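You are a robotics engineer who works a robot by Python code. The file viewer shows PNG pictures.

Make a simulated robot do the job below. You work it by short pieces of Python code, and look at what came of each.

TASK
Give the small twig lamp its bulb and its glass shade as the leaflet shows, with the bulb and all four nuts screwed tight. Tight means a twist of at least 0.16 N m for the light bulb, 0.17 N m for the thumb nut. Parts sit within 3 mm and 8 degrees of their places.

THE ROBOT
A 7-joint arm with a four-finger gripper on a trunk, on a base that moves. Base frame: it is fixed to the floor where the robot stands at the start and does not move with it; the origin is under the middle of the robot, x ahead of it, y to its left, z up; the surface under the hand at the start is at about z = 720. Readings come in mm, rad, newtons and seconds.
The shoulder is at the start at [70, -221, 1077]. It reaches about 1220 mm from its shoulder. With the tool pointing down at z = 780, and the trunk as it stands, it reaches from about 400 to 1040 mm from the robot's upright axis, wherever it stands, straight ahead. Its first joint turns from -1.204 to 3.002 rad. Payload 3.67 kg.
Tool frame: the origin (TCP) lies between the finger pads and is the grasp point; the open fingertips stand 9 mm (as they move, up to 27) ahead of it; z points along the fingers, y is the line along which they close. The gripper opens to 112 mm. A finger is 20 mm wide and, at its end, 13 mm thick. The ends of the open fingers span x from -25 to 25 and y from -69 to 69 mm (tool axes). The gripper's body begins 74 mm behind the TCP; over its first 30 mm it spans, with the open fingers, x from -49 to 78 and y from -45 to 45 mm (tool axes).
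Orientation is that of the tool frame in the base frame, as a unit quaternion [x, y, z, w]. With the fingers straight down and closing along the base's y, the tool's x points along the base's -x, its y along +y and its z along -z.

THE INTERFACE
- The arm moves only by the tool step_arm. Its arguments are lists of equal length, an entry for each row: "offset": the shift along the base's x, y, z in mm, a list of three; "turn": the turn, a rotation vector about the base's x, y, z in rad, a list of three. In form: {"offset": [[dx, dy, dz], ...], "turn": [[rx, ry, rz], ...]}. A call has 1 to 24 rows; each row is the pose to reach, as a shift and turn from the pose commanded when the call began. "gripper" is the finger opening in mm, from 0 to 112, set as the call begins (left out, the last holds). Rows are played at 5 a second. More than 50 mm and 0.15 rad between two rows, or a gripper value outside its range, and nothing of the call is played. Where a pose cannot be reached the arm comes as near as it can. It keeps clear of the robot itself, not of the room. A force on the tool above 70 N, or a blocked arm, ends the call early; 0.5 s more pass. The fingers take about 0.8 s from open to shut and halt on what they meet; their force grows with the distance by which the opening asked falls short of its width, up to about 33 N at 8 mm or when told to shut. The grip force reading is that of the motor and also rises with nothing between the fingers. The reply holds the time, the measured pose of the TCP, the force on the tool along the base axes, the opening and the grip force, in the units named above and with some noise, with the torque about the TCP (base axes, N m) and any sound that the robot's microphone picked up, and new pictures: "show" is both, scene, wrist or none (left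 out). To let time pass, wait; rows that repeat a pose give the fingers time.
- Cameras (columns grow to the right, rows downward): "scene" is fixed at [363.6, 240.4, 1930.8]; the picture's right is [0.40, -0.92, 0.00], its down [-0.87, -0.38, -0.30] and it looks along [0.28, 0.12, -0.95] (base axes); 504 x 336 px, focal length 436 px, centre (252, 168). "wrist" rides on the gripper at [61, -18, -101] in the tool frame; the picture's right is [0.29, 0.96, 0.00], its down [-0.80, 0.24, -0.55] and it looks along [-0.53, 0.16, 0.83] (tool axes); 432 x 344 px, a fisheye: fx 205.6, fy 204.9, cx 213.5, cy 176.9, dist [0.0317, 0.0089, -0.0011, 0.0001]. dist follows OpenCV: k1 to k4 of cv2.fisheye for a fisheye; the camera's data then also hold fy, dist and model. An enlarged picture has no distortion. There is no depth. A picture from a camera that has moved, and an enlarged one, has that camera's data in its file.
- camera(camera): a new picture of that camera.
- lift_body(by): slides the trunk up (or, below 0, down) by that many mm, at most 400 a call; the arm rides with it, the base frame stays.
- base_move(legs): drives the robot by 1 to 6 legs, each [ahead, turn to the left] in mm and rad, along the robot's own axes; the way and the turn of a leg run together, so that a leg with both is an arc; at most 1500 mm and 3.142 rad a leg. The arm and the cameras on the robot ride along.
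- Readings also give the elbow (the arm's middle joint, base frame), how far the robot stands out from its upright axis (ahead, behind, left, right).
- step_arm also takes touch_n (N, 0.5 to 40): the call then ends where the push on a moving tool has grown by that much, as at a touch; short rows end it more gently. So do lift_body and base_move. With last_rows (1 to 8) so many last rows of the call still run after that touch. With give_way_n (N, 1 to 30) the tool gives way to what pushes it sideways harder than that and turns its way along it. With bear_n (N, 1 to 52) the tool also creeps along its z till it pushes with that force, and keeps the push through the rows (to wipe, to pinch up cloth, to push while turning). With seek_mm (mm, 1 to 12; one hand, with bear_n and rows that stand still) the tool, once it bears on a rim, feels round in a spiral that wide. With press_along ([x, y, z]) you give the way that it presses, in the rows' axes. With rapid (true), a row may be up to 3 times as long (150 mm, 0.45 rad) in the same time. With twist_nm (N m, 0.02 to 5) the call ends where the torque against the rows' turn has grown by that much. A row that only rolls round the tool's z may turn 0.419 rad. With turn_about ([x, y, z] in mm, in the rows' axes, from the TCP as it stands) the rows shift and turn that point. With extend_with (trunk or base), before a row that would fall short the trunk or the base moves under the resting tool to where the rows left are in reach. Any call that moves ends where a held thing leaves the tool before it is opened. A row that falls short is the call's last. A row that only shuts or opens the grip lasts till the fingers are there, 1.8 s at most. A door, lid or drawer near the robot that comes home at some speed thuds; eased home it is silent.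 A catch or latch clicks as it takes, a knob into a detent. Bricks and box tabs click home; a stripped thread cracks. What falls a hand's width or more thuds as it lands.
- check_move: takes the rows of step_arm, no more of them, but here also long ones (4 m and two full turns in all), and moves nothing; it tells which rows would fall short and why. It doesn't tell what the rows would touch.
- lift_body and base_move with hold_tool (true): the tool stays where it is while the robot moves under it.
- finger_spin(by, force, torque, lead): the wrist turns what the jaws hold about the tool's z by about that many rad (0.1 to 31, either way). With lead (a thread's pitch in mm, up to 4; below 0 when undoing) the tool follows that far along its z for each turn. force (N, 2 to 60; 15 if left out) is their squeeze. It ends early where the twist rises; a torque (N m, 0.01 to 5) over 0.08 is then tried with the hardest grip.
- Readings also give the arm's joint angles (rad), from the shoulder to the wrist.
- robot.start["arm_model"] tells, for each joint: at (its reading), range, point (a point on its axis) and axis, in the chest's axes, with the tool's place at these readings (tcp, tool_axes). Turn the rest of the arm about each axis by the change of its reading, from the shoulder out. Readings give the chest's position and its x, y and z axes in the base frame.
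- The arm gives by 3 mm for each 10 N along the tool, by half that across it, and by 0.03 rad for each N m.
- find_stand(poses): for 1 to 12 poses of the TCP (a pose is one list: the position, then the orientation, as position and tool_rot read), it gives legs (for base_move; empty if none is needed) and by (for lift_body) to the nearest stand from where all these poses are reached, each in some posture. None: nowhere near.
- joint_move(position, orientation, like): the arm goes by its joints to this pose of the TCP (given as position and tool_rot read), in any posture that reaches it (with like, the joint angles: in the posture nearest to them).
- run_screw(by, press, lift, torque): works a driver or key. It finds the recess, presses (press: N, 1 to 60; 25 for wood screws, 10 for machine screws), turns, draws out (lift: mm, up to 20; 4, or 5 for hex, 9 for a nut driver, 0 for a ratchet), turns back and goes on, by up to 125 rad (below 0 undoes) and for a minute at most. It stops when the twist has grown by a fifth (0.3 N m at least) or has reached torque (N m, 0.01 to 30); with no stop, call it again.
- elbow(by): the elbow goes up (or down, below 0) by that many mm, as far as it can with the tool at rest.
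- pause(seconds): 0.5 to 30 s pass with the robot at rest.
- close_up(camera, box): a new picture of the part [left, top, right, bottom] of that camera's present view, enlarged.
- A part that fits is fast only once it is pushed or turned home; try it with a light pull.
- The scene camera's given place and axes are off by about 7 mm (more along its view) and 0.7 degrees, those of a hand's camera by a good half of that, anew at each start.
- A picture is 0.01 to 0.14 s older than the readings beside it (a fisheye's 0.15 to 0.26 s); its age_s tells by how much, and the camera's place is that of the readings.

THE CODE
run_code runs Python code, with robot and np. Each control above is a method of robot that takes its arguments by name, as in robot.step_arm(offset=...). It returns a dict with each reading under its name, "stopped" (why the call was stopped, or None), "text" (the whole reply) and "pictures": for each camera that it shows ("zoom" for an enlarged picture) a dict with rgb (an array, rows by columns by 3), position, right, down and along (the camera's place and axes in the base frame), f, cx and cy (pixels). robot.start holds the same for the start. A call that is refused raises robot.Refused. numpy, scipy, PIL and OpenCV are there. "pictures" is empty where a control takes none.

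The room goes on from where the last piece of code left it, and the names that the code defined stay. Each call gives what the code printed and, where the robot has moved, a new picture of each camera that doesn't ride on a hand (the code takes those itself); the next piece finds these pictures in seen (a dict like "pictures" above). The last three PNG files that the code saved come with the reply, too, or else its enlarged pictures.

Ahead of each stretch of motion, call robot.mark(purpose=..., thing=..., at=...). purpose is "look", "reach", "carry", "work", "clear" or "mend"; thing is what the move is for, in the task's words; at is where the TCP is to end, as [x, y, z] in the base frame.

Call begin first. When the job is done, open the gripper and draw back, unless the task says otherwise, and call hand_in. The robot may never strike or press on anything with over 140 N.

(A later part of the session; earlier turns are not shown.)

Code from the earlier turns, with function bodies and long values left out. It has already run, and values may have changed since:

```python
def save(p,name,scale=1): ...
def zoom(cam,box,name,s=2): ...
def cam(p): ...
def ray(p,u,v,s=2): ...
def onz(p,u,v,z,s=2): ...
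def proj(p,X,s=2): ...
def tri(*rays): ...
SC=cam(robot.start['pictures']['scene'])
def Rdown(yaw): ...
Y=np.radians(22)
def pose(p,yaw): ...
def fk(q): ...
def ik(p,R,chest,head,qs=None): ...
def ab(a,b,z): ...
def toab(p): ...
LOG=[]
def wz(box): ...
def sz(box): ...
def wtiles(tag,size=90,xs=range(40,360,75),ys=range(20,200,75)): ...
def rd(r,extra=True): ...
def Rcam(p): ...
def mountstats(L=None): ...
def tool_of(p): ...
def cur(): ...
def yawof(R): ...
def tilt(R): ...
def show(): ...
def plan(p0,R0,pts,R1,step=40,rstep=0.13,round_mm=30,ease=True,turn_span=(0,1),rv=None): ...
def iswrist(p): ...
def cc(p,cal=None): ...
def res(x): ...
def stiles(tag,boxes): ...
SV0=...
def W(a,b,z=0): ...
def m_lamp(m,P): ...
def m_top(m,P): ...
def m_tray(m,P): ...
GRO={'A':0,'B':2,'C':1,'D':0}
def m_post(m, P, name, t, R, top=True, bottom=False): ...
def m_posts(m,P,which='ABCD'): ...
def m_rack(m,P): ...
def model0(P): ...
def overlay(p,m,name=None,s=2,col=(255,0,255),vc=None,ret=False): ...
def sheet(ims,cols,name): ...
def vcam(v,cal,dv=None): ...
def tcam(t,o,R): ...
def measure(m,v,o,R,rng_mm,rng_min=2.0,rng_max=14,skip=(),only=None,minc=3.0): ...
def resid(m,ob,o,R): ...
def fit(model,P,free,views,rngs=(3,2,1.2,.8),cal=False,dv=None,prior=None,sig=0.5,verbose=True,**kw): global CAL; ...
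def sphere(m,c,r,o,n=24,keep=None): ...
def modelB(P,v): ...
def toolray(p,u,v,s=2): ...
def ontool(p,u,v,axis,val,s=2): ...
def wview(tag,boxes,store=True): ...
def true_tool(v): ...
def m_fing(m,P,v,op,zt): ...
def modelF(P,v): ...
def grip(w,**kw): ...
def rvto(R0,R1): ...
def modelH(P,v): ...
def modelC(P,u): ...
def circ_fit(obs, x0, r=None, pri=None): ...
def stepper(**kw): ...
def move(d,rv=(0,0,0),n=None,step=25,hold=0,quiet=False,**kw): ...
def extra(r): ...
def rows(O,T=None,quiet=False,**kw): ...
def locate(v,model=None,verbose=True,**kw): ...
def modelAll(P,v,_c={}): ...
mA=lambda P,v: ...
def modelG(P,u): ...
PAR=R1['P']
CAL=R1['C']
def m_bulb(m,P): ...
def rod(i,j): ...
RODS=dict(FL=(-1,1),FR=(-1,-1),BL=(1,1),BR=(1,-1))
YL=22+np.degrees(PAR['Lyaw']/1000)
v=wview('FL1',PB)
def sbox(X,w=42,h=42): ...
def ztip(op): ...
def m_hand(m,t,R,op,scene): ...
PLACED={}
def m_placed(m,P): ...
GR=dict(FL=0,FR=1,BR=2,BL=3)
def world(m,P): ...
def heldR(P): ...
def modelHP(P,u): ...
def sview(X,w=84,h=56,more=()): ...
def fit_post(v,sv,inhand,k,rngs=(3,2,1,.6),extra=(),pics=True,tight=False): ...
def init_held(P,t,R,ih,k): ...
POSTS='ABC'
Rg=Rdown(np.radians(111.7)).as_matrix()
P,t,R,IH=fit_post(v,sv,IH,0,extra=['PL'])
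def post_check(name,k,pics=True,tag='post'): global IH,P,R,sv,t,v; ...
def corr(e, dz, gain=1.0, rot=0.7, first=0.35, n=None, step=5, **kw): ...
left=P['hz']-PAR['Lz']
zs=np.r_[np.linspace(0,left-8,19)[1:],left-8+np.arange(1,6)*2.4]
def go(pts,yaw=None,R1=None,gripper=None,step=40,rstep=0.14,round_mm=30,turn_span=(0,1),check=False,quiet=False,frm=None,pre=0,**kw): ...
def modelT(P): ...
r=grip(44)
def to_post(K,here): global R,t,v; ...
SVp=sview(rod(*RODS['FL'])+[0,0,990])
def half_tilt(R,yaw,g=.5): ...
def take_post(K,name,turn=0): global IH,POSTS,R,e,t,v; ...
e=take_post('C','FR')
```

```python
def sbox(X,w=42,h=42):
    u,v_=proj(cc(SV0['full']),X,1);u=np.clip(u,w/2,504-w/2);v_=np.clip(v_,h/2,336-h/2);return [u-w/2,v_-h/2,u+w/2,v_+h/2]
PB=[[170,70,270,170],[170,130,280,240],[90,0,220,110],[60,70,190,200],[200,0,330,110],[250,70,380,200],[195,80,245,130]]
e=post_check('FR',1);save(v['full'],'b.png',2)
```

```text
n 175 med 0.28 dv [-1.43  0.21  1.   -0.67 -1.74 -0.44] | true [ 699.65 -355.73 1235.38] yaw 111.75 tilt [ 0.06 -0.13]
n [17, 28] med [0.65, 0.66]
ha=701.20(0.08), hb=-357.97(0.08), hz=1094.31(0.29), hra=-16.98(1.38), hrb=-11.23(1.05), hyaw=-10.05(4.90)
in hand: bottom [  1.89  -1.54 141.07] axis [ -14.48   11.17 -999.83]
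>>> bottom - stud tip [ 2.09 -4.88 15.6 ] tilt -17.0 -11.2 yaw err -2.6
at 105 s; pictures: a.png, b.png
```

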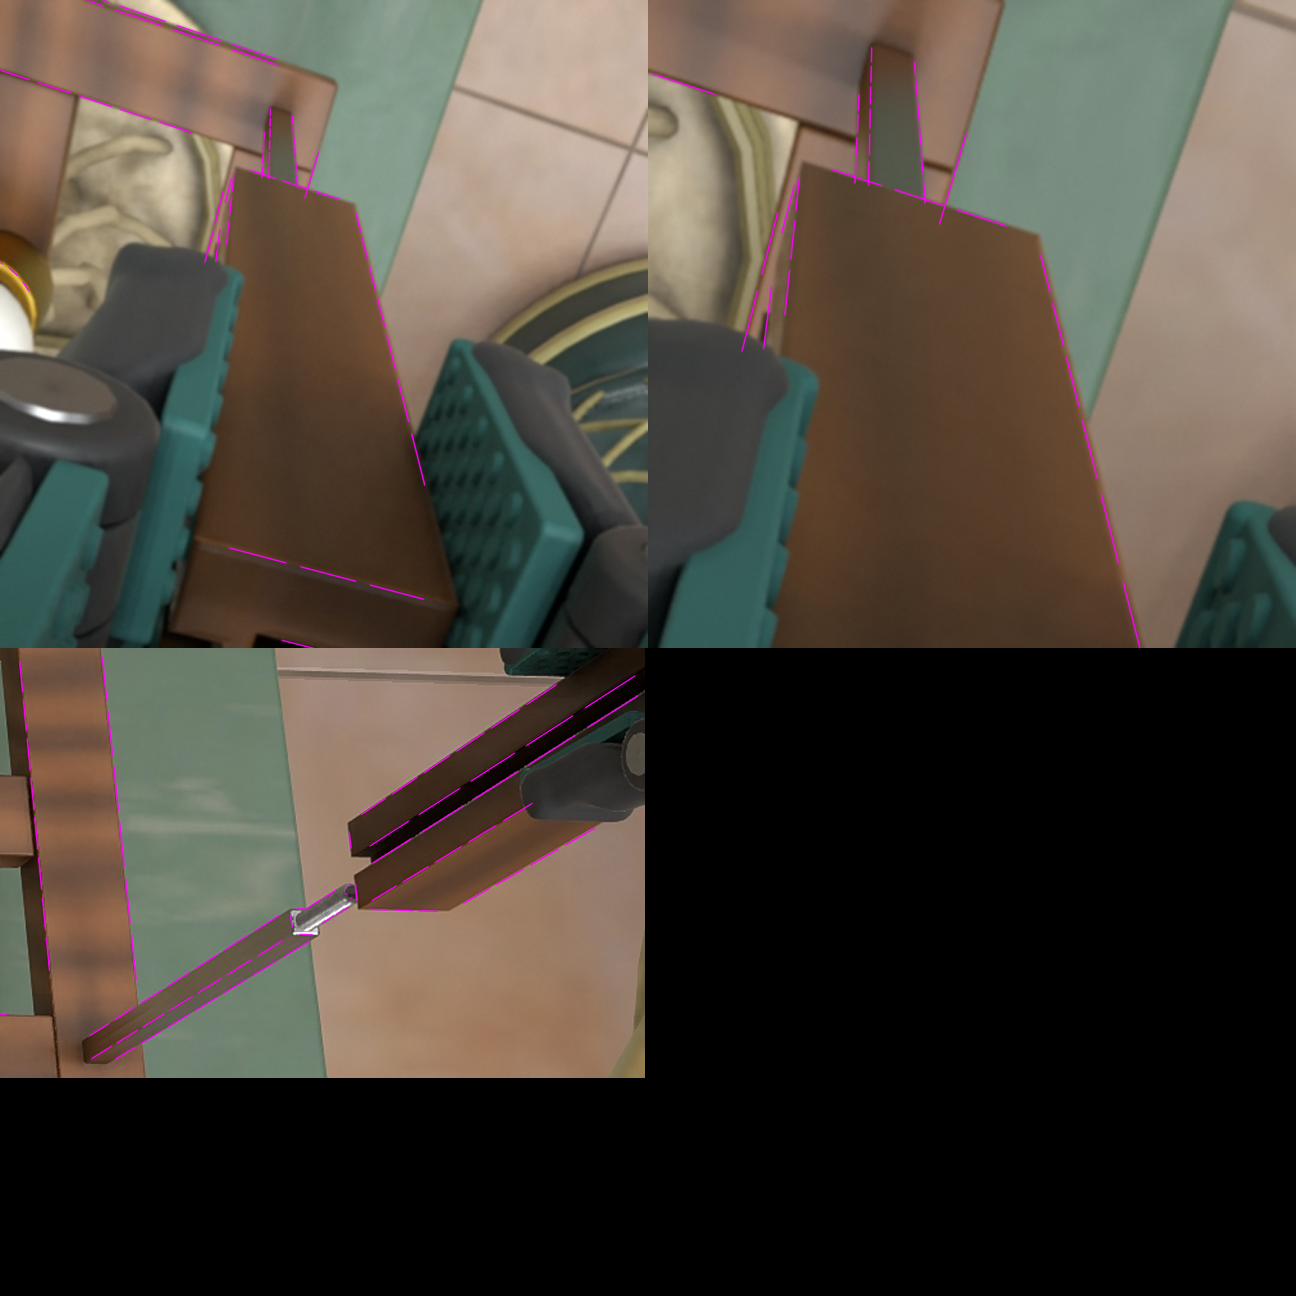

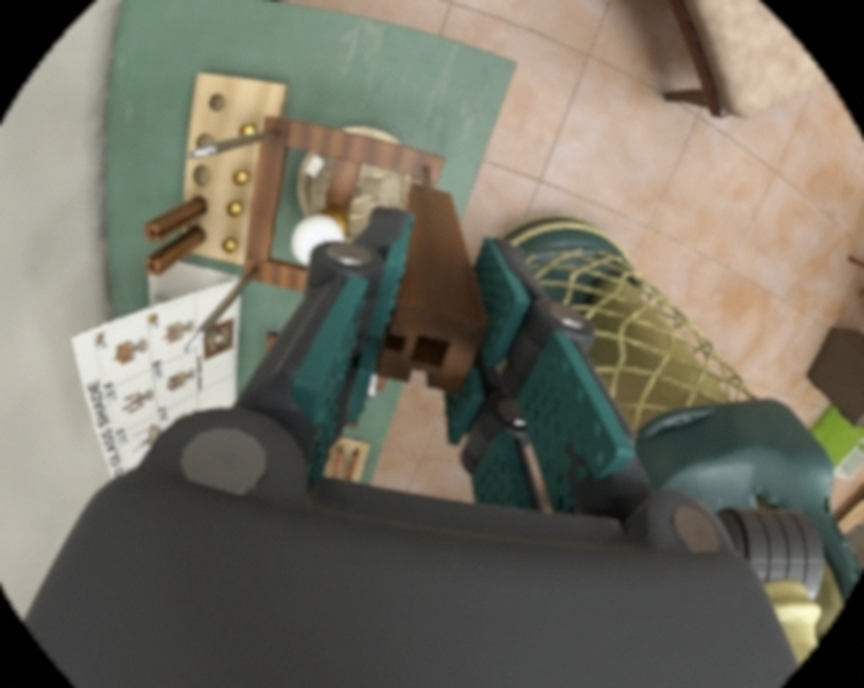

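```python
r=corr(e,-8,gain=.9,rot=.85,first=.7,n=3)
e=post_check('FR',1)
```

```text
stop: None | t 105.7 pos [781.6, -65.7, 1228.8] F [-0.5, -0.5, -0.8] T [-0.02, 0.01, -0.04] open 24.2 grip 31.9
tcp [ 781.03  -64.06 1229.09] ab [ 700.16 -351.98 1229.09] yaw 111.8 tilt [-0.87  0.4 ]
n 186 med 0.24 dv [-0.08 -0.16  0.22 -0.48 -1.75 -1.28] | true [ 700.24 -352.18 1229.21] yaw 111.73 tilt [-0.76  0.38]
n [20, 28] med [0.6, 0.26]
ha=699.88(0.09), hb=-352.40(0.08), hz=1087.50(0.30), hra=-4.63(1.21), hrb=0.87(1.12), hyaw=-0.15(5.50)
in hand: bottom [  1.79  -1.05 141.69] axis [ -15.67    9.12 -999.84]
>>> bottom - stud tip [0.77 0.7  8.78] tilt -4.6 0.9 yaw err 7.3
at 106 s; pictures: scene, a.png
```

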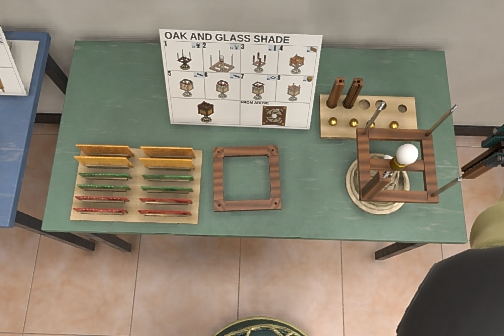

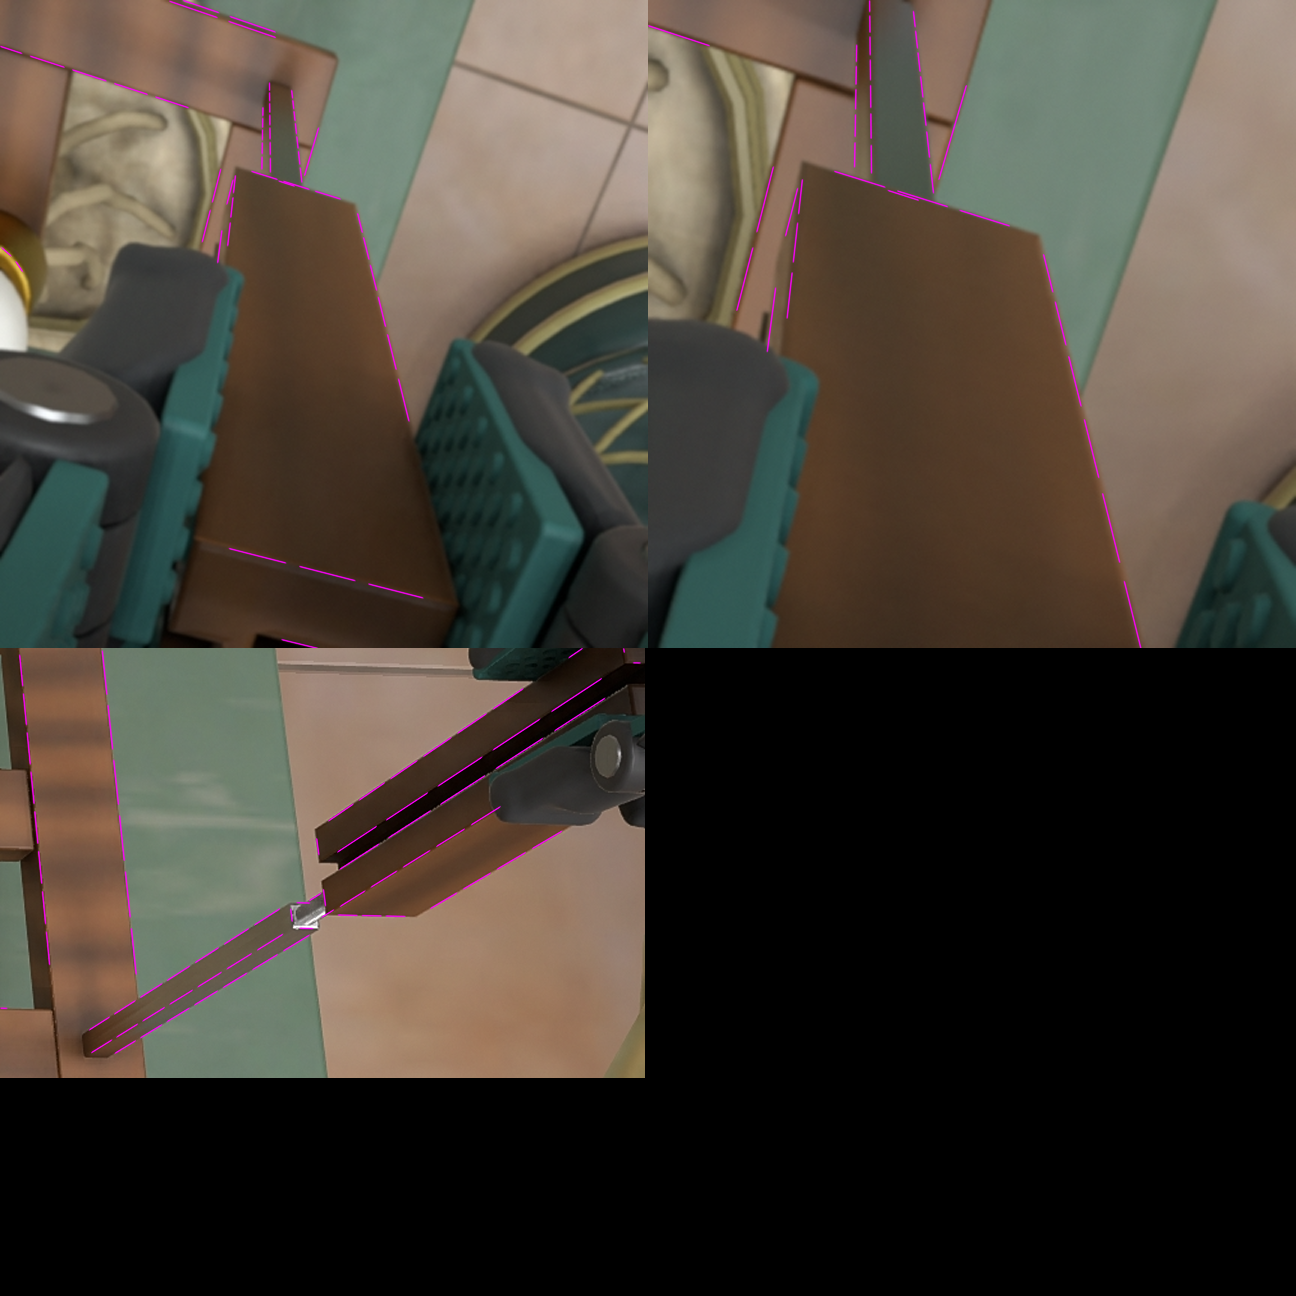

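```python
r=corr(e,-28,gain=.8,rot=0,touch_n=3,step=4,first=.25)
e=post_check('FR',1)
if r['stopped'] is None:
    r=corr(e,-37-e[2],gain=.9,rot=0,touch_n=3,step=2.5,first=.25)
    e=post_check('FR',1)
```

```text
stop: None | t 107.8 pos [781.0, -66.1, 1199.4] F [-1.1, 0.5, -0.6] T [-0.04, 0.01, -0.01] open 24.2 grip 32.0
tcp [ 783.15  -66.52 1201.01] ab [ 701.21 -355.05 1201.01] yaw 111.75 tilt [-0.82  0.46]
n 170 med 0.27 dv [-1.67  1.92 -0.61 -1.77 -0.83  0.56] | true [ 700.36 -352.84 1200.28] yaw 111.78 tilt [-0.77  0.36]
n [20, 27] med [0.35, 0.25]
ha=700.06(0.09), hb=-353.38(0.09), hz=1060.01(0.29), hra=-1.12(1.28), hrb=2.83(1.04), hyaw=11.71(4.65)
in hand: bottom [  2.06  -1.13 140.25] axis [ -12.01    7.34 -999.9 ]
>>> bottom - stud tip [  0.95  -0.28 -18.71] tilt -1.1 2.8 yaw err 19.2
stop: None | t 109.7 pos [781.2, -65.9, 1183.4] F [0.0, 0.2, -0.2] T [0.0, 0.02, 0.0] open 24.2 grip 31.6
tcp [ 781.32  -64.92 1183.33] ab [ 700.11 -352.88 1183.33] yaw 111.77 tilt [-0.77  0.41]
n 169 med 0.28 dv [-0.45 -0.04  0.69 -0.34  0.09 -0.13] | true [ 699.66 -352.78 1184.01] yaw 111.76 tilt [-0.78  0.39]
n [19, 29] med [0.38, 0.26]
ha=699.27(0.09), hb=-353.02(0.08), hz=1042.64(0.20), hra=-3.51(0.91), hrb=1.96(1.01), hyaw=4.34(5.51)
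in hand: bottom [  1.86  -1.03 141.35] axis [ -14.92    8.11 -999.86]
>>> bottom - stud tip [  0.16   0.08 -36.08] tilt -3.5 2.0 yaw err 11.8
at 110 s; pictures: scene, a.png
```

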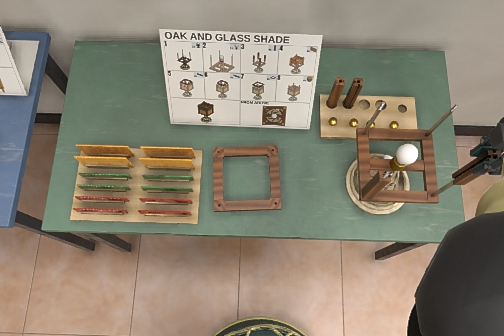

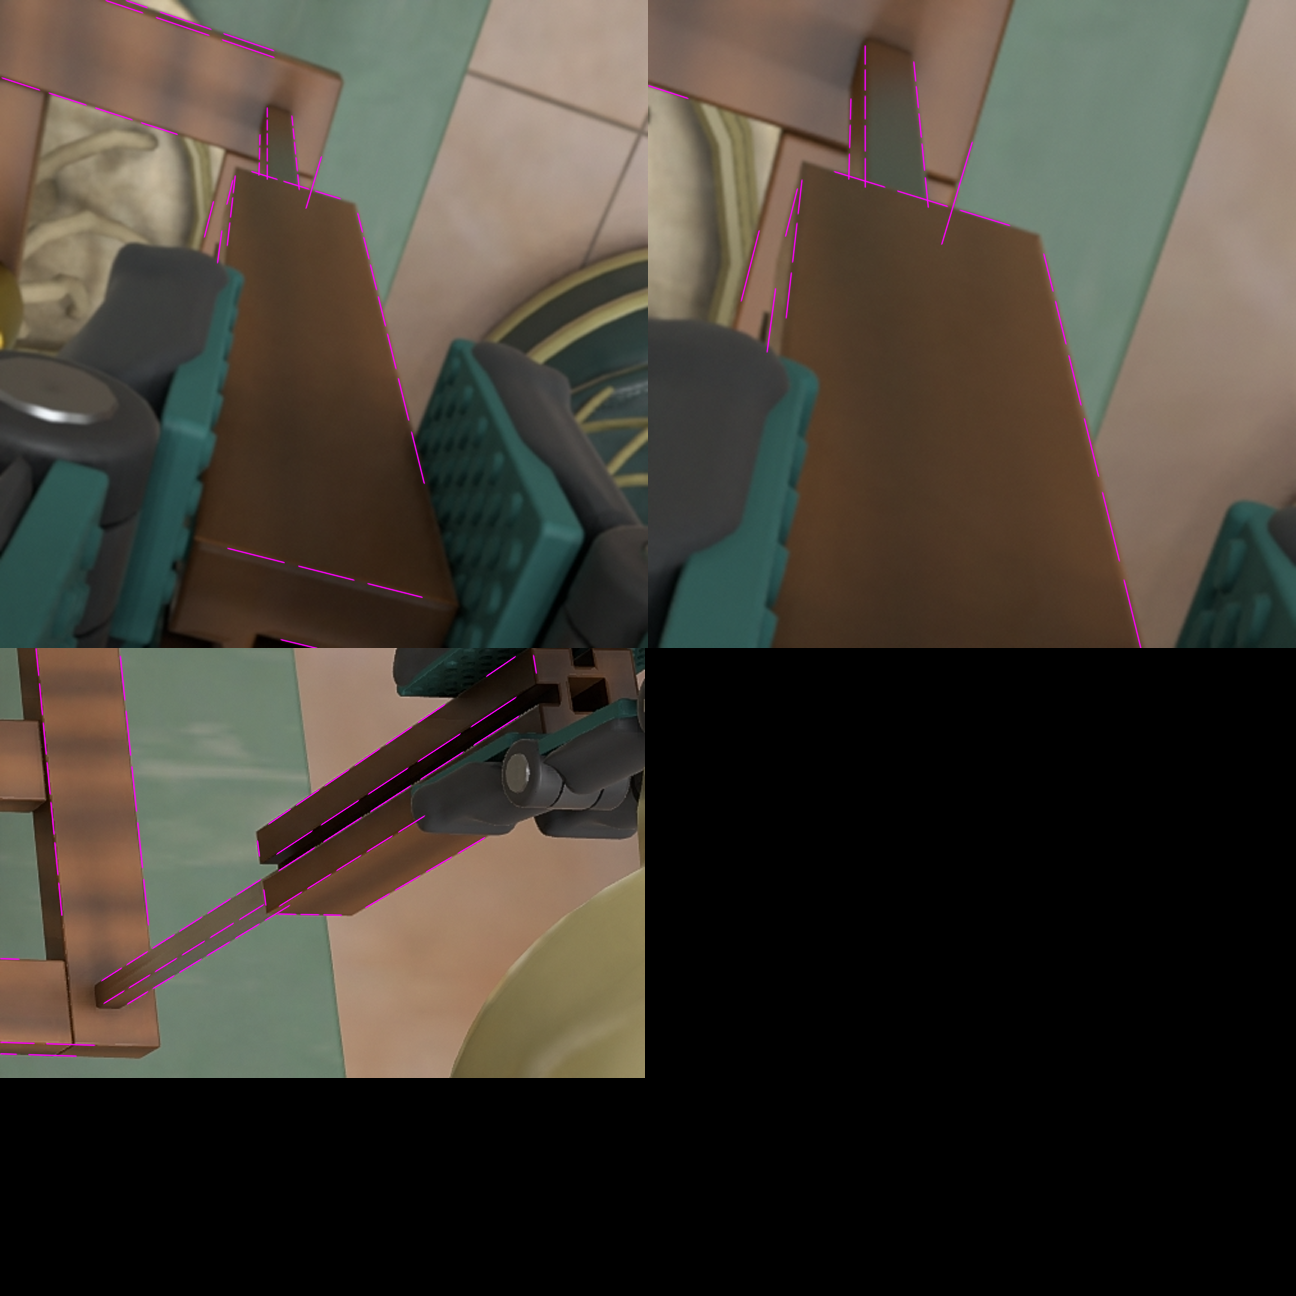

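```python
def slide_home():
    left=P['hz']-PAR['Lz']
    zs=np.r_[np.linspace(0,left-8,19)[1:],left-8+np.arange(1,6)*2.4]
    r=rows([[0,0,-z] for z in zs],touch_n=5,give_way_n=2);print('q',r['joint angles'],r['elbow'])
    v=wview('x',PB,store=False);t,R=locate(v,modelT,only=['lamp','tray']);print('bottom above frame',(t+R@IH[0])[2]-PAR['Lz']);save(v['tiles'][0],'a.png',1.5);return r,t,R
r,t,R=slide_home()
```

```text
stop: stopped in row 23: the force on the tool changed by as much as was asked; the commanded pose now lies on the row's line, as far along as the tool got | t 116.3 pos [781.3, -66.4, 1044.8] F [-0.4, 0.2, 1.1] T [0.1, 0.05, 0.03] open 24.2 grip 31.6
["stopped in row 23: the force on the tool changed by as much as was asked; the commanded pose now lies on the row's line, as far along as the tool got"]
tcp [ 781.77  -65.36 1045.33] ab [ 700.36 -353.45 1045.33] yaw 111.8 tilt [-0.84  0.58]
q [2.719, 0.11, -0.822, 2.246, 0.447, -0.586, -2.419] [520.6, 48.4, 1654.6]
n 51 med 0.17 dv [-0.23 -0.27 -0.48 -1.06  0.61 -0.68] | true [ 699.99 -353.68 1044.82] yaw 111.76 tilt [-0.88  0.52]
bottom above frame -0.12272676747545574
at 116 s; pictures: scene, a.png
```

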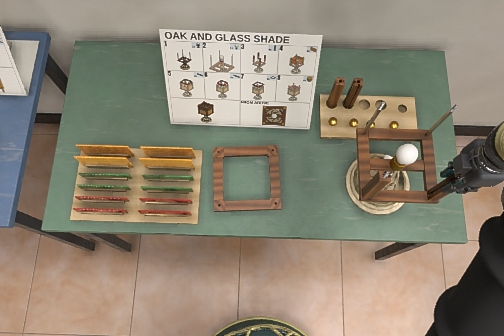

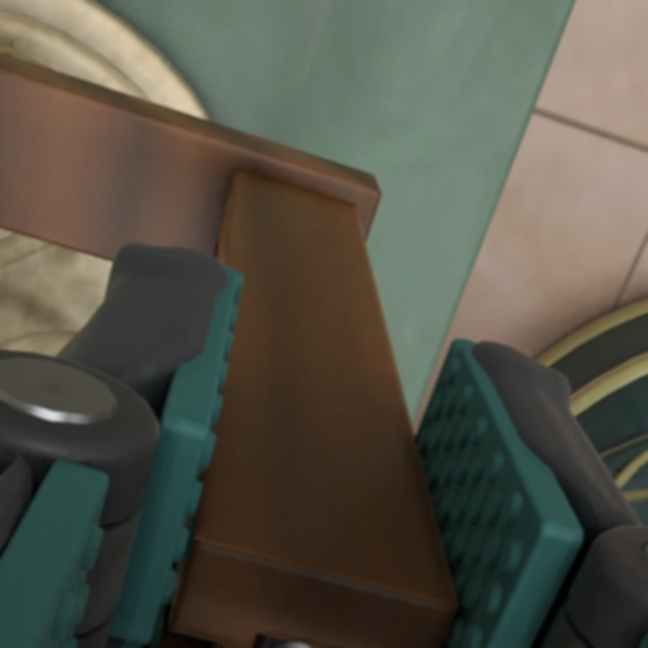

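```python
PLACED['FR']=1
robot.mark(purpose='clear',thing='oak post',at=(rod(*RODS['FR'])+[0,0,1135]).tolist())
r=grip(44)
to_post('B',t)
```

```text
stop: None | t 116.9 pos [780.8, -65.6, 1044.0] F [-0.2, 0.1, -0.4] T [0.01, 0.0, -0.01] open 44.0 grip 0.1
['mean force: [-0.41, -0.17, 0.62]']
tcp [ 781.75  -65.19 1044.28] ab [ 700.41 -353.29 1044.28] yaw 111.67 tilt [-0.86  0.62]
stop: None | t 121.5 pos [1025.4, 201.8, 913.8] F [-1.1, -0.1, -0.1] T [0.0, -0.03, -0.04] open 44.0 grip 0.0
tcp [1024.74  202.05  913.42] ab [1025.81 -196.53  913.42] yaw 111.57 tilt [ 0.05 -0.31]
q [2.145, 0.045, -0.55, 1.52, 0.618, -0.792, -2.053] elbow [655.7, 221.6, 1449.6]
n 119 med 0.29 dv [-0.44  1.72 -0.64 -0.19 -1.45  1.75] | true [1026.07 -194.88  912.72] yaw 111.67 tilt [ 0.14 -0.32]
post top in tool [ 2.32 -0.59 39.88]
at 122 s; pictures: scene, a.png
```

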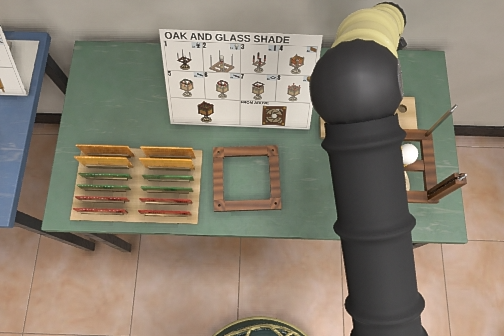

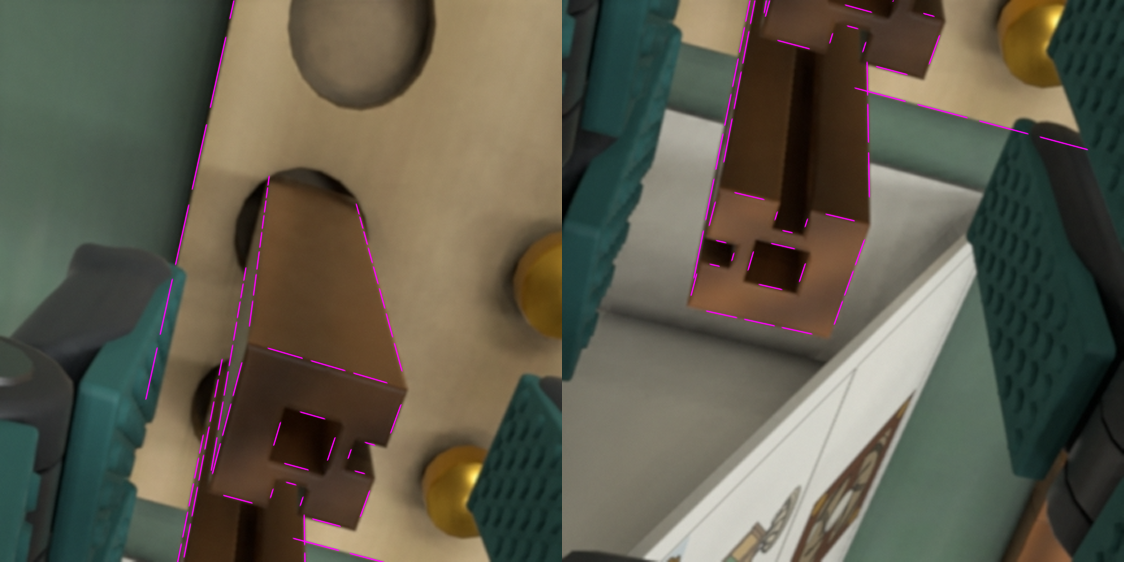

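```python
def m_arm(m,t,R):
    r=LOG[-1][0];el=np.array(r['elbow']);wr=t-R[:,2]*222;ch=np.array(r['chest position']);sh=ch+Rz(0.714)@np.array([70,-221,0.])
    for a,b,rad in[(wr,el,56),(el,sh,66)]:
        d=b-a;L=np.linalg.norm(d);z=d/L;x=np.cross(z,a-SC['position']);x/=np.linalg.norm(x);m.at('x',(a+b)/2,np.stack([x,np.cross(z,x),z],1));m.box((0,0,0),(rad,10,L/2+rad))
_mh=m_hand
def m_hand(m,t,R,op,scene):
    _mh(m,t,R,op,scene)
    if scene: m_arm(m,t,R)
e=take_post('B','BR')
```

```text
stop: None | t 122.5 pos [1026.4, 197.5, 865.5] F [-0.3, -0.3, -0.8] T [-0.03, -0.01, 0.03] open 44.2 grip 0.0
tcp [1026.63  198.11  865.5 ] ab [1026.09 -200.9   865.5 ] yaw 111.62 tilt [ 0.02 -0.26]
q [2.084, 0.073, -0.524, 1.499, 0.632, -0.74, -2.065] elbow [680.5, 218.2, 1419.7]
stop: None | t 123.1 pos [1026.4, 197.9, 865.3] F [-0.4, 0.0, 0.5] T [0.01, 0.03, 0.01] open 23.8 grip 24.3
['mean force: [0.46, 0.13, 0.56]']
tcp [1026.09  198.45  865.67] ab [1025.71 -200.38  865.67] yaw 111.62 tilt [-0.06 -0.24]
stop: None | t 126.8 pos [929.5, -5.8, 1241.2] F [0.1, -0.6, -1.1] T [0.02, 0.04, 0.04] open 23.8 grip 32.1
tcp [ 930.37   -5.86 1241.84] ab [ 860.43 -353.96 1241.84] yaw 111.67 tilt [0.06 0.06]
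q [2.691, 0.005, -0.855, 1.759, 0.374, -1.098, -2.215] elbow [496.7, 98.1, 1649.4]
n 103 med 0.3 dv [-0.69  0.04 -0.1  -1.32  0.61  0.18] | true [ 859.68 -353.77 1241.7 ] yaw 111.68 tilt [ 0.03 -0.01]
n [19, 7] med [0.29, 0.32]
ha=860.90(0.13), hb=-351.06(0.13), hz=1100.30(0.58), hra=8.27(1.94), hrb=-6.88(1.16), hyaw=-4.73(7.48)
in hand: bottom [ -2.78  -1.15 141.4 ] axis [   8.73    6.46 -999.94]
>>> bottom - stud tip [ 1.83  3.24 21.58] tilt 8.3 -6.9 yaw err 2.7
at 127 s; pictures: scene, a.png
```

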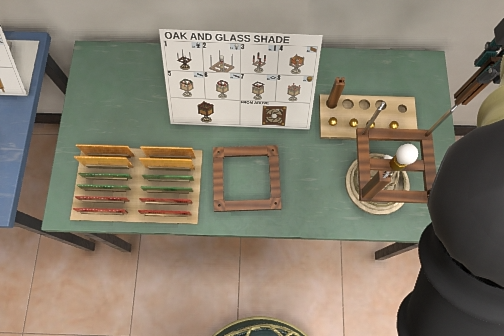

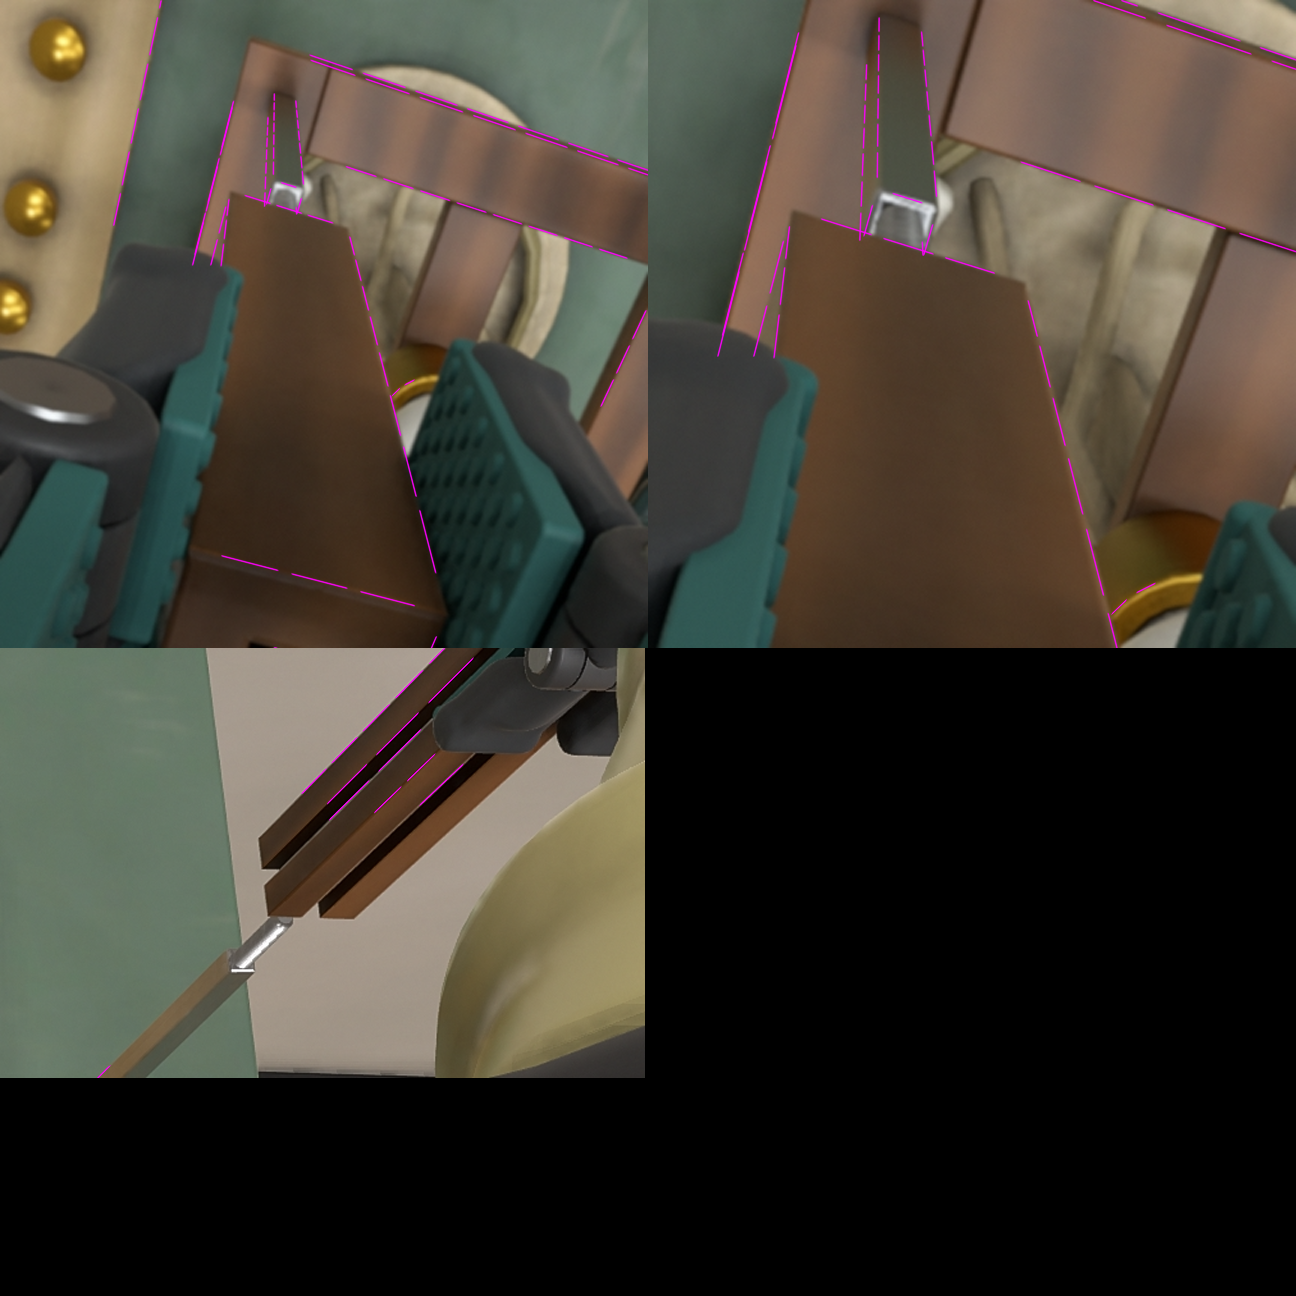

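```python
def m_arm(m,t,R):
    r=LOG[-1][0];el=np.array(r['elbow']);wr=t-R[:,2]*222;ch=np.array(r['chest position']);sh=ch+Rz(0.714)@np.array([70,-221,0.])
    for a,b,rad in[(wr,el,45),(el,sh,55)]:
        d=b-a;L=np.linalg.norm(d);z=d/L;x=np.cross(z,a-SC['position']);x/=np.linalg.norm(x);m.at('x',(a+b)/2,np.stack([x,np.cross(z,x),z],1));m.box((0,0,0),(rad,5,L/2))
e=post_check('BR',2,pics=False)
r=corr(e,9-e[2],gain=.9,rot=.7,first=.7,n=3)
e=post_check('BR',2)
```

```text
n 100 med 0.3 dv [-0.71  0.03 -0.09 -1.34  0.58  0.11] | true [ 859.67 -353.77 1241.71] yaw 111.67 tilt [ 0.03 -0.02]
n [19, 31] med [0.58, 0.46]
ha=860.66(0.09), hb=-350.94(0.09), hz=1099.50(0.29), hra=5.91(1.40), hrb=-6.38(0.99), hyaw=8.53(5.11)
in hand: bottom [ -2.9   -0.92 142.2 ] axis [   6.4     5.94 -999.96]
>>> bottom - stud tip [ 1.59  3.35 20.79] tilt 5.9 -6.4 yaw err 16.0
stop: None | t 127.8 pos [929.5, -7.2, 1228.8] F [0.4, 0.3, -1.0] T [-0.07, 0.05, 0.03] open 23.8 grip 31.9
tcp [ 930.29   -7.68 1229.64] ab [ 859.67 -355.62 1229.64] yaw 110.65 tilt [-0.31 -0.46]
n 111 med 0.33 dv [-0.18 -1.27 -1.    3.04 -2.41  2.14] | true [ 859.24 -356.57 1228.7 ] yaw 110.77 tilt [-0.18 -0.29]
n [18, 31] med [0.23, 0.39]
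ha=859.75(0.09), hb=-353.99(0.08), hz=1085.64(0.28), hra=-0.49(1.39), hrb=-3.32(1.03), hyaw=-19.95(5.14)
in hand: bottom [ -3.11  -1.12 143.05] axis [   3.19    7.98 -999.96]
>>> bottom - stud tip [0.68 0.3  6.92] tilt -0.5 -3.3 yaw err -12.5
at 128 s; pictures: scene, a.png
```

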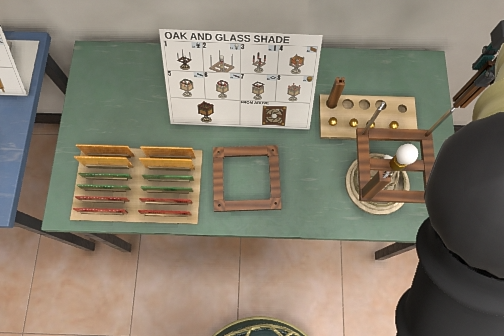

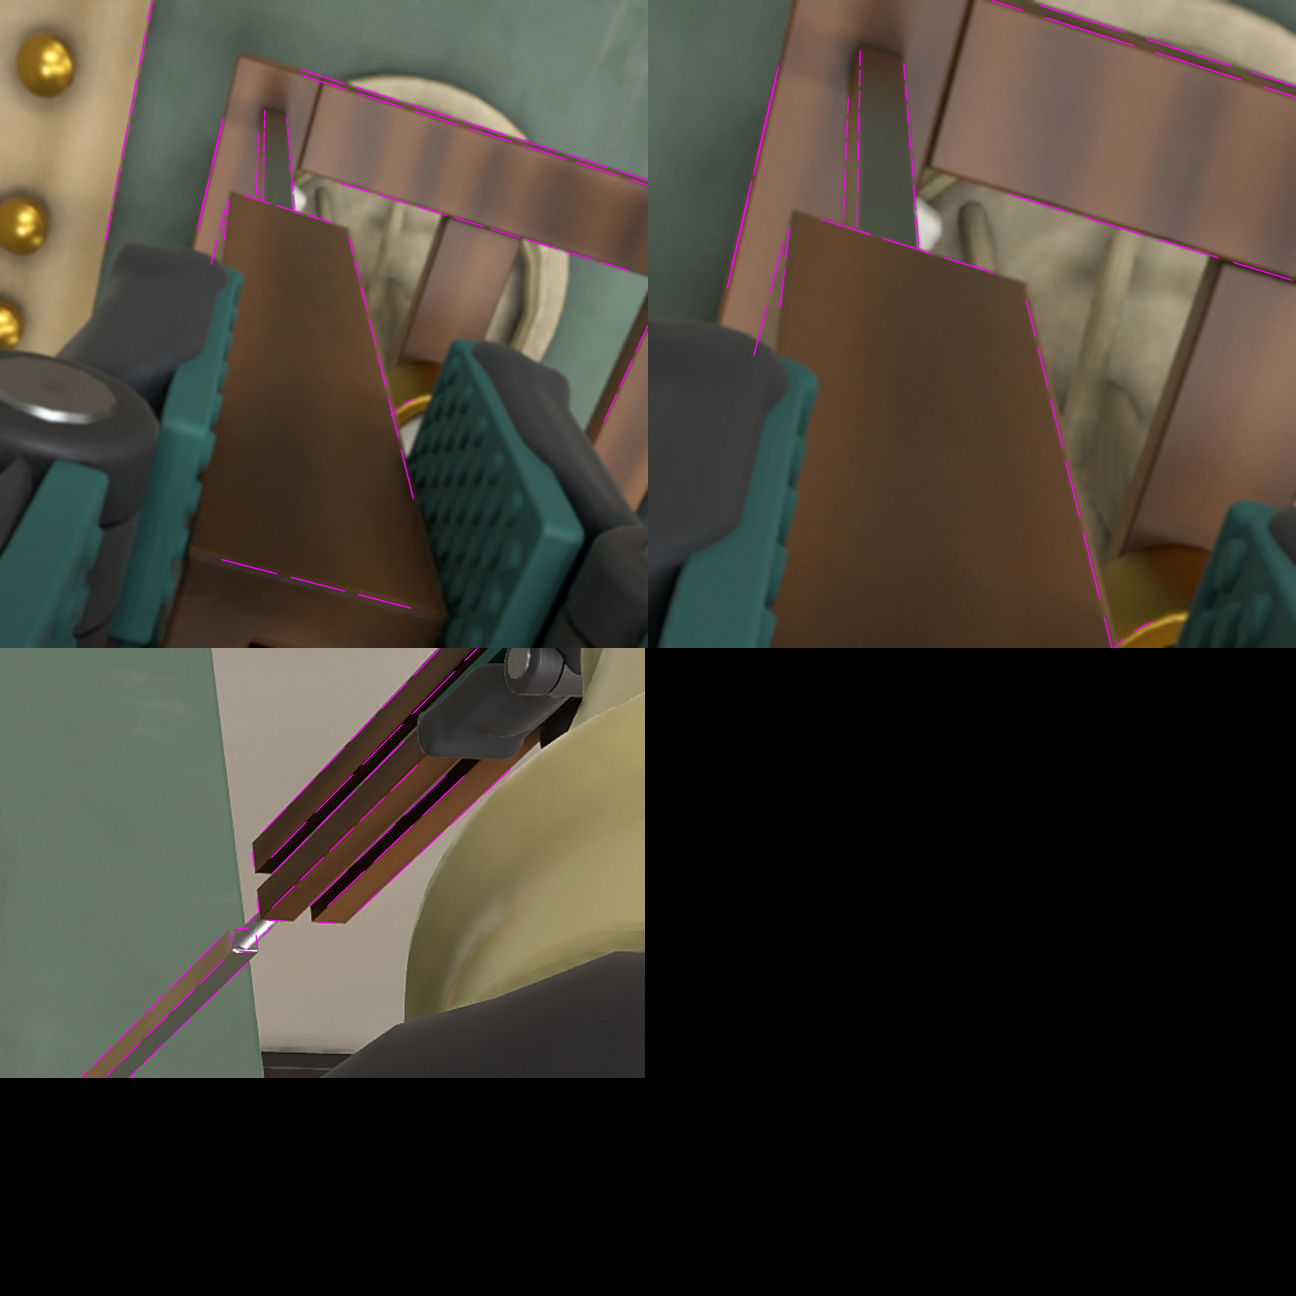

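```python
def thread_post(name):
    global e,r,t,R
    r=corr(e,-19-e[2],gain=.8,rot=0,touch_n=3,step=4,first=.25)
    e=post_check(name,GR[name])
    if r['stopped'] is not None: return
    r=corr(e,-37-e[2],gain=.9,rot=0,touch_n=3,step=2.5,first=.25)
    if r['stopped'] is not None: e=post_check(name,GR[name]);return
    P['hz']=PAR['Ltip']-37
    r,t,R=slide_home()
thread_post('BR')
```

```text
stop: None | t 129.5 pos [928.6, -11.7, 1202.4] F [0.6, 0.4, -0.7] T [0.01, 0.01, 0.03] open 23.8 grip 32.5
tcp [ 929.22  -11.87 1202.27] ab [ 857.11 -359.1  1202.27] yaw 110.82 tilt [-0.27 -0.28]
n 104 med 0.26 dv [-0.06  1.13  1.44  0.59 -1.24 -1.35] | true [ 857.7 -358.  1203.7] yaw 110.74 tilt [-0.2  -0.24]
n [16, 29] med [0.38, 0.46]
ha=857.92(0.13), hb=-355.57(0.11), hz=1062.08(0.46), hra=5.25(1.71), hrb=0.04(1.02), hyaw=-7.70(5.90)
in hand: bottom [ -2.82  -0.83 141.61] axis [   7.98    4.55 -999.96]
>>> bottom - stud tip [ -1.16  -1.28 -16.64] tilt 5.2 0.0 yaw err -0.2
stop: None | t 131.7 pos [930.2, -8.5, 1180.7] F [-0.8, -1.3, -0.4] T [-0.12, 0.04, 0.05] open 23.8 grip 32.0
tcp [ 930.7    -8.08 1181.78] ab [ 859.9  -356.14 1181.78] yaw 110.82 tilt [-0.28 -0.51]
stop: stopped in row 23: the force on the tool changed by as much as was asked; the commanded pose now lies on the row's line, as far along as the tool got | t 138.2 pos [930.2, -9.7, 1045.5] F [-1.1, -0.2, 0.7] T [0.0, 0.06, 0.01] open 23.8 grip 32.2
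["stopped in row 23: the force on the tool changed by as much as was asked; the commanded pose now lies on the row's line, as far along as the tool got"]
tcp [ 931.32   -7.58 1046.99] ab [ 860.66 -355.91 1046.99] yaw 110.77 tilt [-0.18 -0.19]
q [2.543, 0.157, -0.726, 1.888, 0.415, -0.742, -2.227] [592.9, 80.7, 1601.2]
n 46 med 0.13 dv [-0.33 -1.03 -0.9  -0.16  1.25  1.76] | true [ 859.74 -356.74 1046.13] yaw 110.87 tilt [-0.25 -0.2 ]
bottom above frame 0.9340270684932648
at 138 s; pictures: scene, a.png
```

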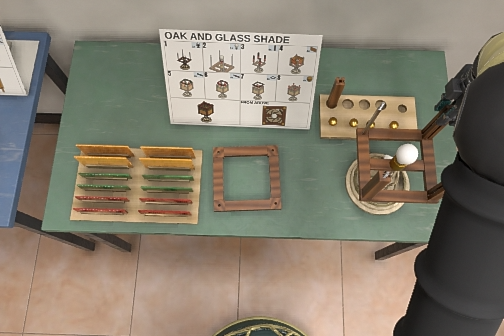

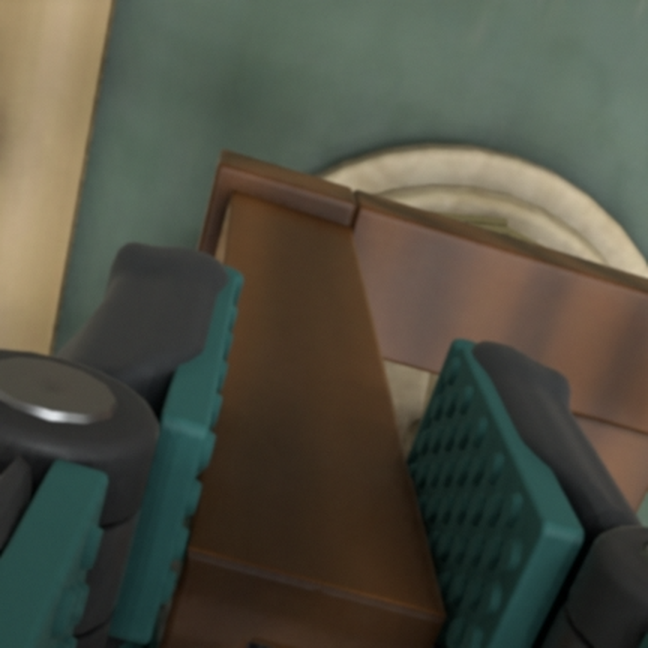

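```python
q=cc(SV0['full']);print('leaflet',toab(onz(q,322,35,975,1)),toab(onz(q,309,129,720,1)))
PLACED['BR']=1
robot.mark(purpose='clear',thing='oak post',at=(rod(*RODS['BR'])+[0,0,1135]).tolist())
r=grip(44)
to_post('A',t);save(v['full'],'b.png',2)
```

```text
leaflet [1101.99  -82.52  975.  ] [947.92 -79.16 720.  ]
stop: None | t 138.8 pos [931.2, -10.2, 1046.3] F [-0.1, 0.3, 0.1] T [0.01, 0.01, 0.01] open 44.4 grip 0.1
['mean force: [-0.34, 0.0, 0.36]']
tcp [ 931.08   -8.95 1045.71] ab [ 859.93 -357.09 1045.71] yaw 110.87 tilt [-0.21 -0.19]
stop: None | t 143.0 pos [1008.3, 246.8, 915.7] F [0.3, 0.2, -0.8] T [0.01, 0.0, -0.02] open 44.4 grip 0.1
tcp [1008.55  246.95  916.39] ab [1027.62 -148.85  916.39] yaw 111.34 tilt [ 0.12 -0.18]
q [2.157, 0.012, -0.492, 1.52, 0.574, -0.78, -1.955] elbow [645.9, 233.2, 1456.8]
n 66 med 0.33 dv [-1.76  1.14  0.1  -1.08 -1.15 -1.89] | true [1026.59 -147.25  916.39] yaw 111.23 tilt [ 0.19 -0.24]
post top in tool [ 0.03 -0.22 43.54]
at 143 s; pictures: scene, a.png, b.png
```

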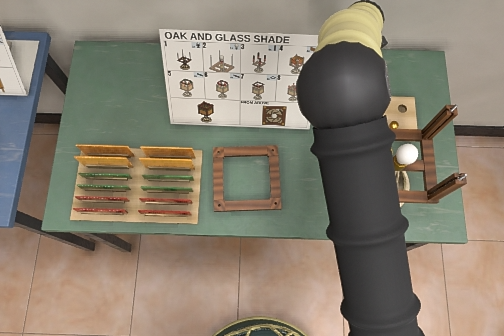

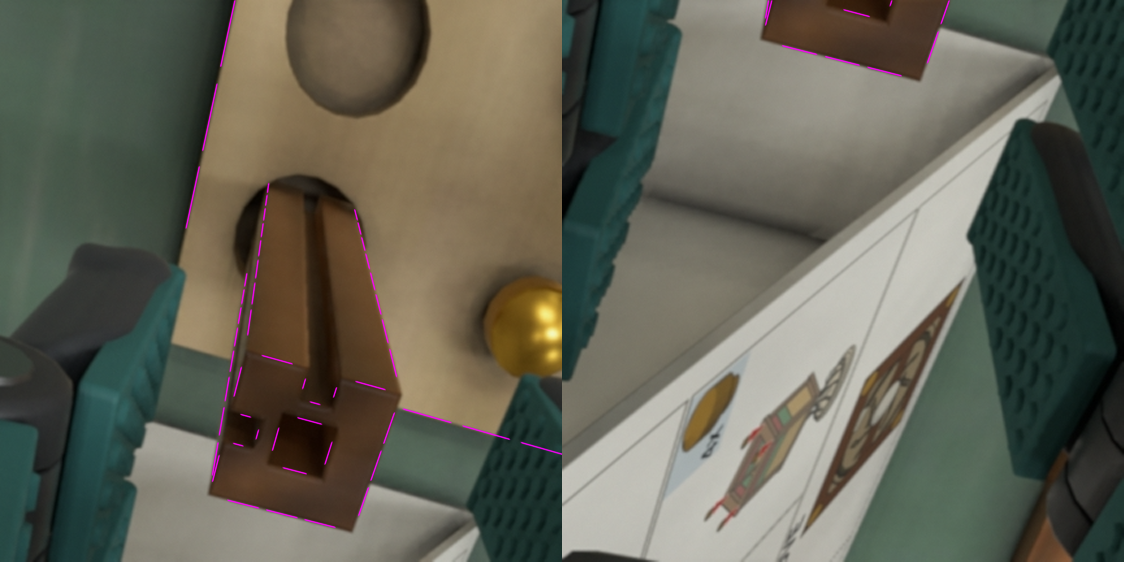

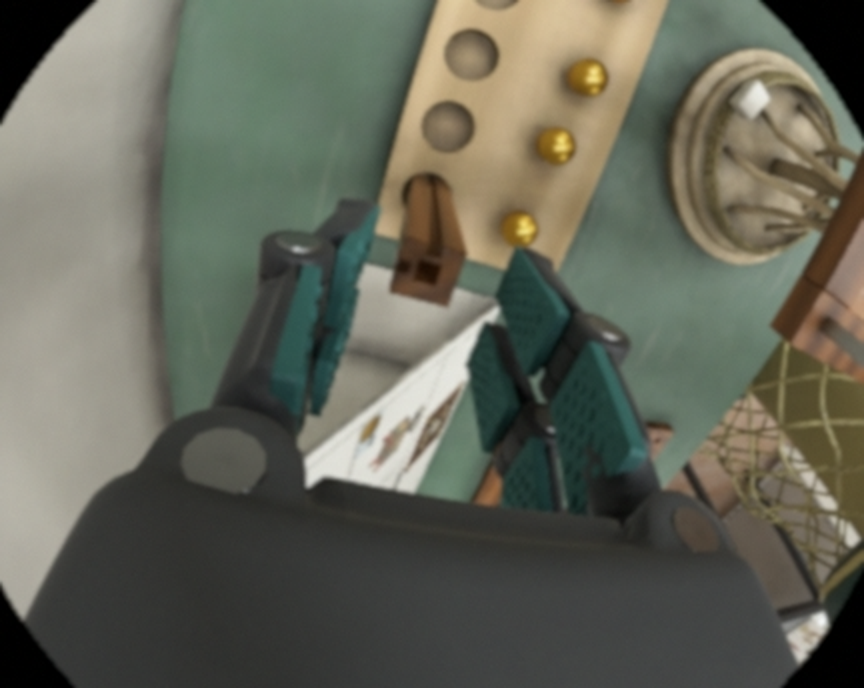

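```python
e=take_post('A','BL',turn=-90)
```

```text
stop: None | t 143.8 pos [1007.4, 246.3, 867.1] F [0.5, -1.0, 0.0] T [0.04, -0.04, 0.02] open 44.4 grip 0.0
tcp [1007.9   246.72  866.61] ab [1026.93 -148.81  866.61] yaw 111.82 tilt [ 0.1  -0.18]
q [2.094, 0.035, -0.464, 1.501, 0.585, -0.728, -1.969] elbow [664.4, 235.0, 1427.1]
stop: None | t 144.9 pos [1008.4, 248.6, 866.0] F [-0.6, -1.1, 0.9] T [-0.01, 0.04, 0.0] open 23.7 grip 32.4
['mean force: [-0.12, 0.15, 0.39]']
tcp [1008.8   248.31  866.19] ab [1028.36 -147.67  866.19] yaw 111.88 tilt [-0.21  0.13]
stop: None | t 148.8 pos [869.2, 139.6, 1235.2] F [0.0, 0.7, -0.9] T [0.0, -0.02, -0.01] open 23.7 grip 32.0
tcp [ 868.27  140.41 1236.01] ab [ 857.64 -195.07 1236.01] yaw 21.41 tilt [-0.42 -0.23]
q [2.642, -0.243, -0.771, 1.843, 0.559, -1.147, -0.565] elbow [425.8, 209.4, 1630.6]
n 165 med 0.35 dv [ 0.75  0.57 -1.2   0.75  0.78 -0.67] | true [ 858.52 -194.76 1234.8 ] yaw 21.37 tilt [-0.47 -0.19]
n [27, 0] med [0.49, None]
ha=857.03(0.13), hb=-193.88(0.12), hz=1093.42(0.65), hra=10.98(0.89), hrb=8.12(2.01), hyaw=-17.74(6.77)
in hand: bottom [  0.25   0.89 141.39] axis [   0.54  -11.01 -999.94]
>>> bottom - stud tip [-3.23  0.45 14.7 ] tilt 11.0 8.1 yaw err -10.3
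at 149 s; pictures: scene, a.png
```

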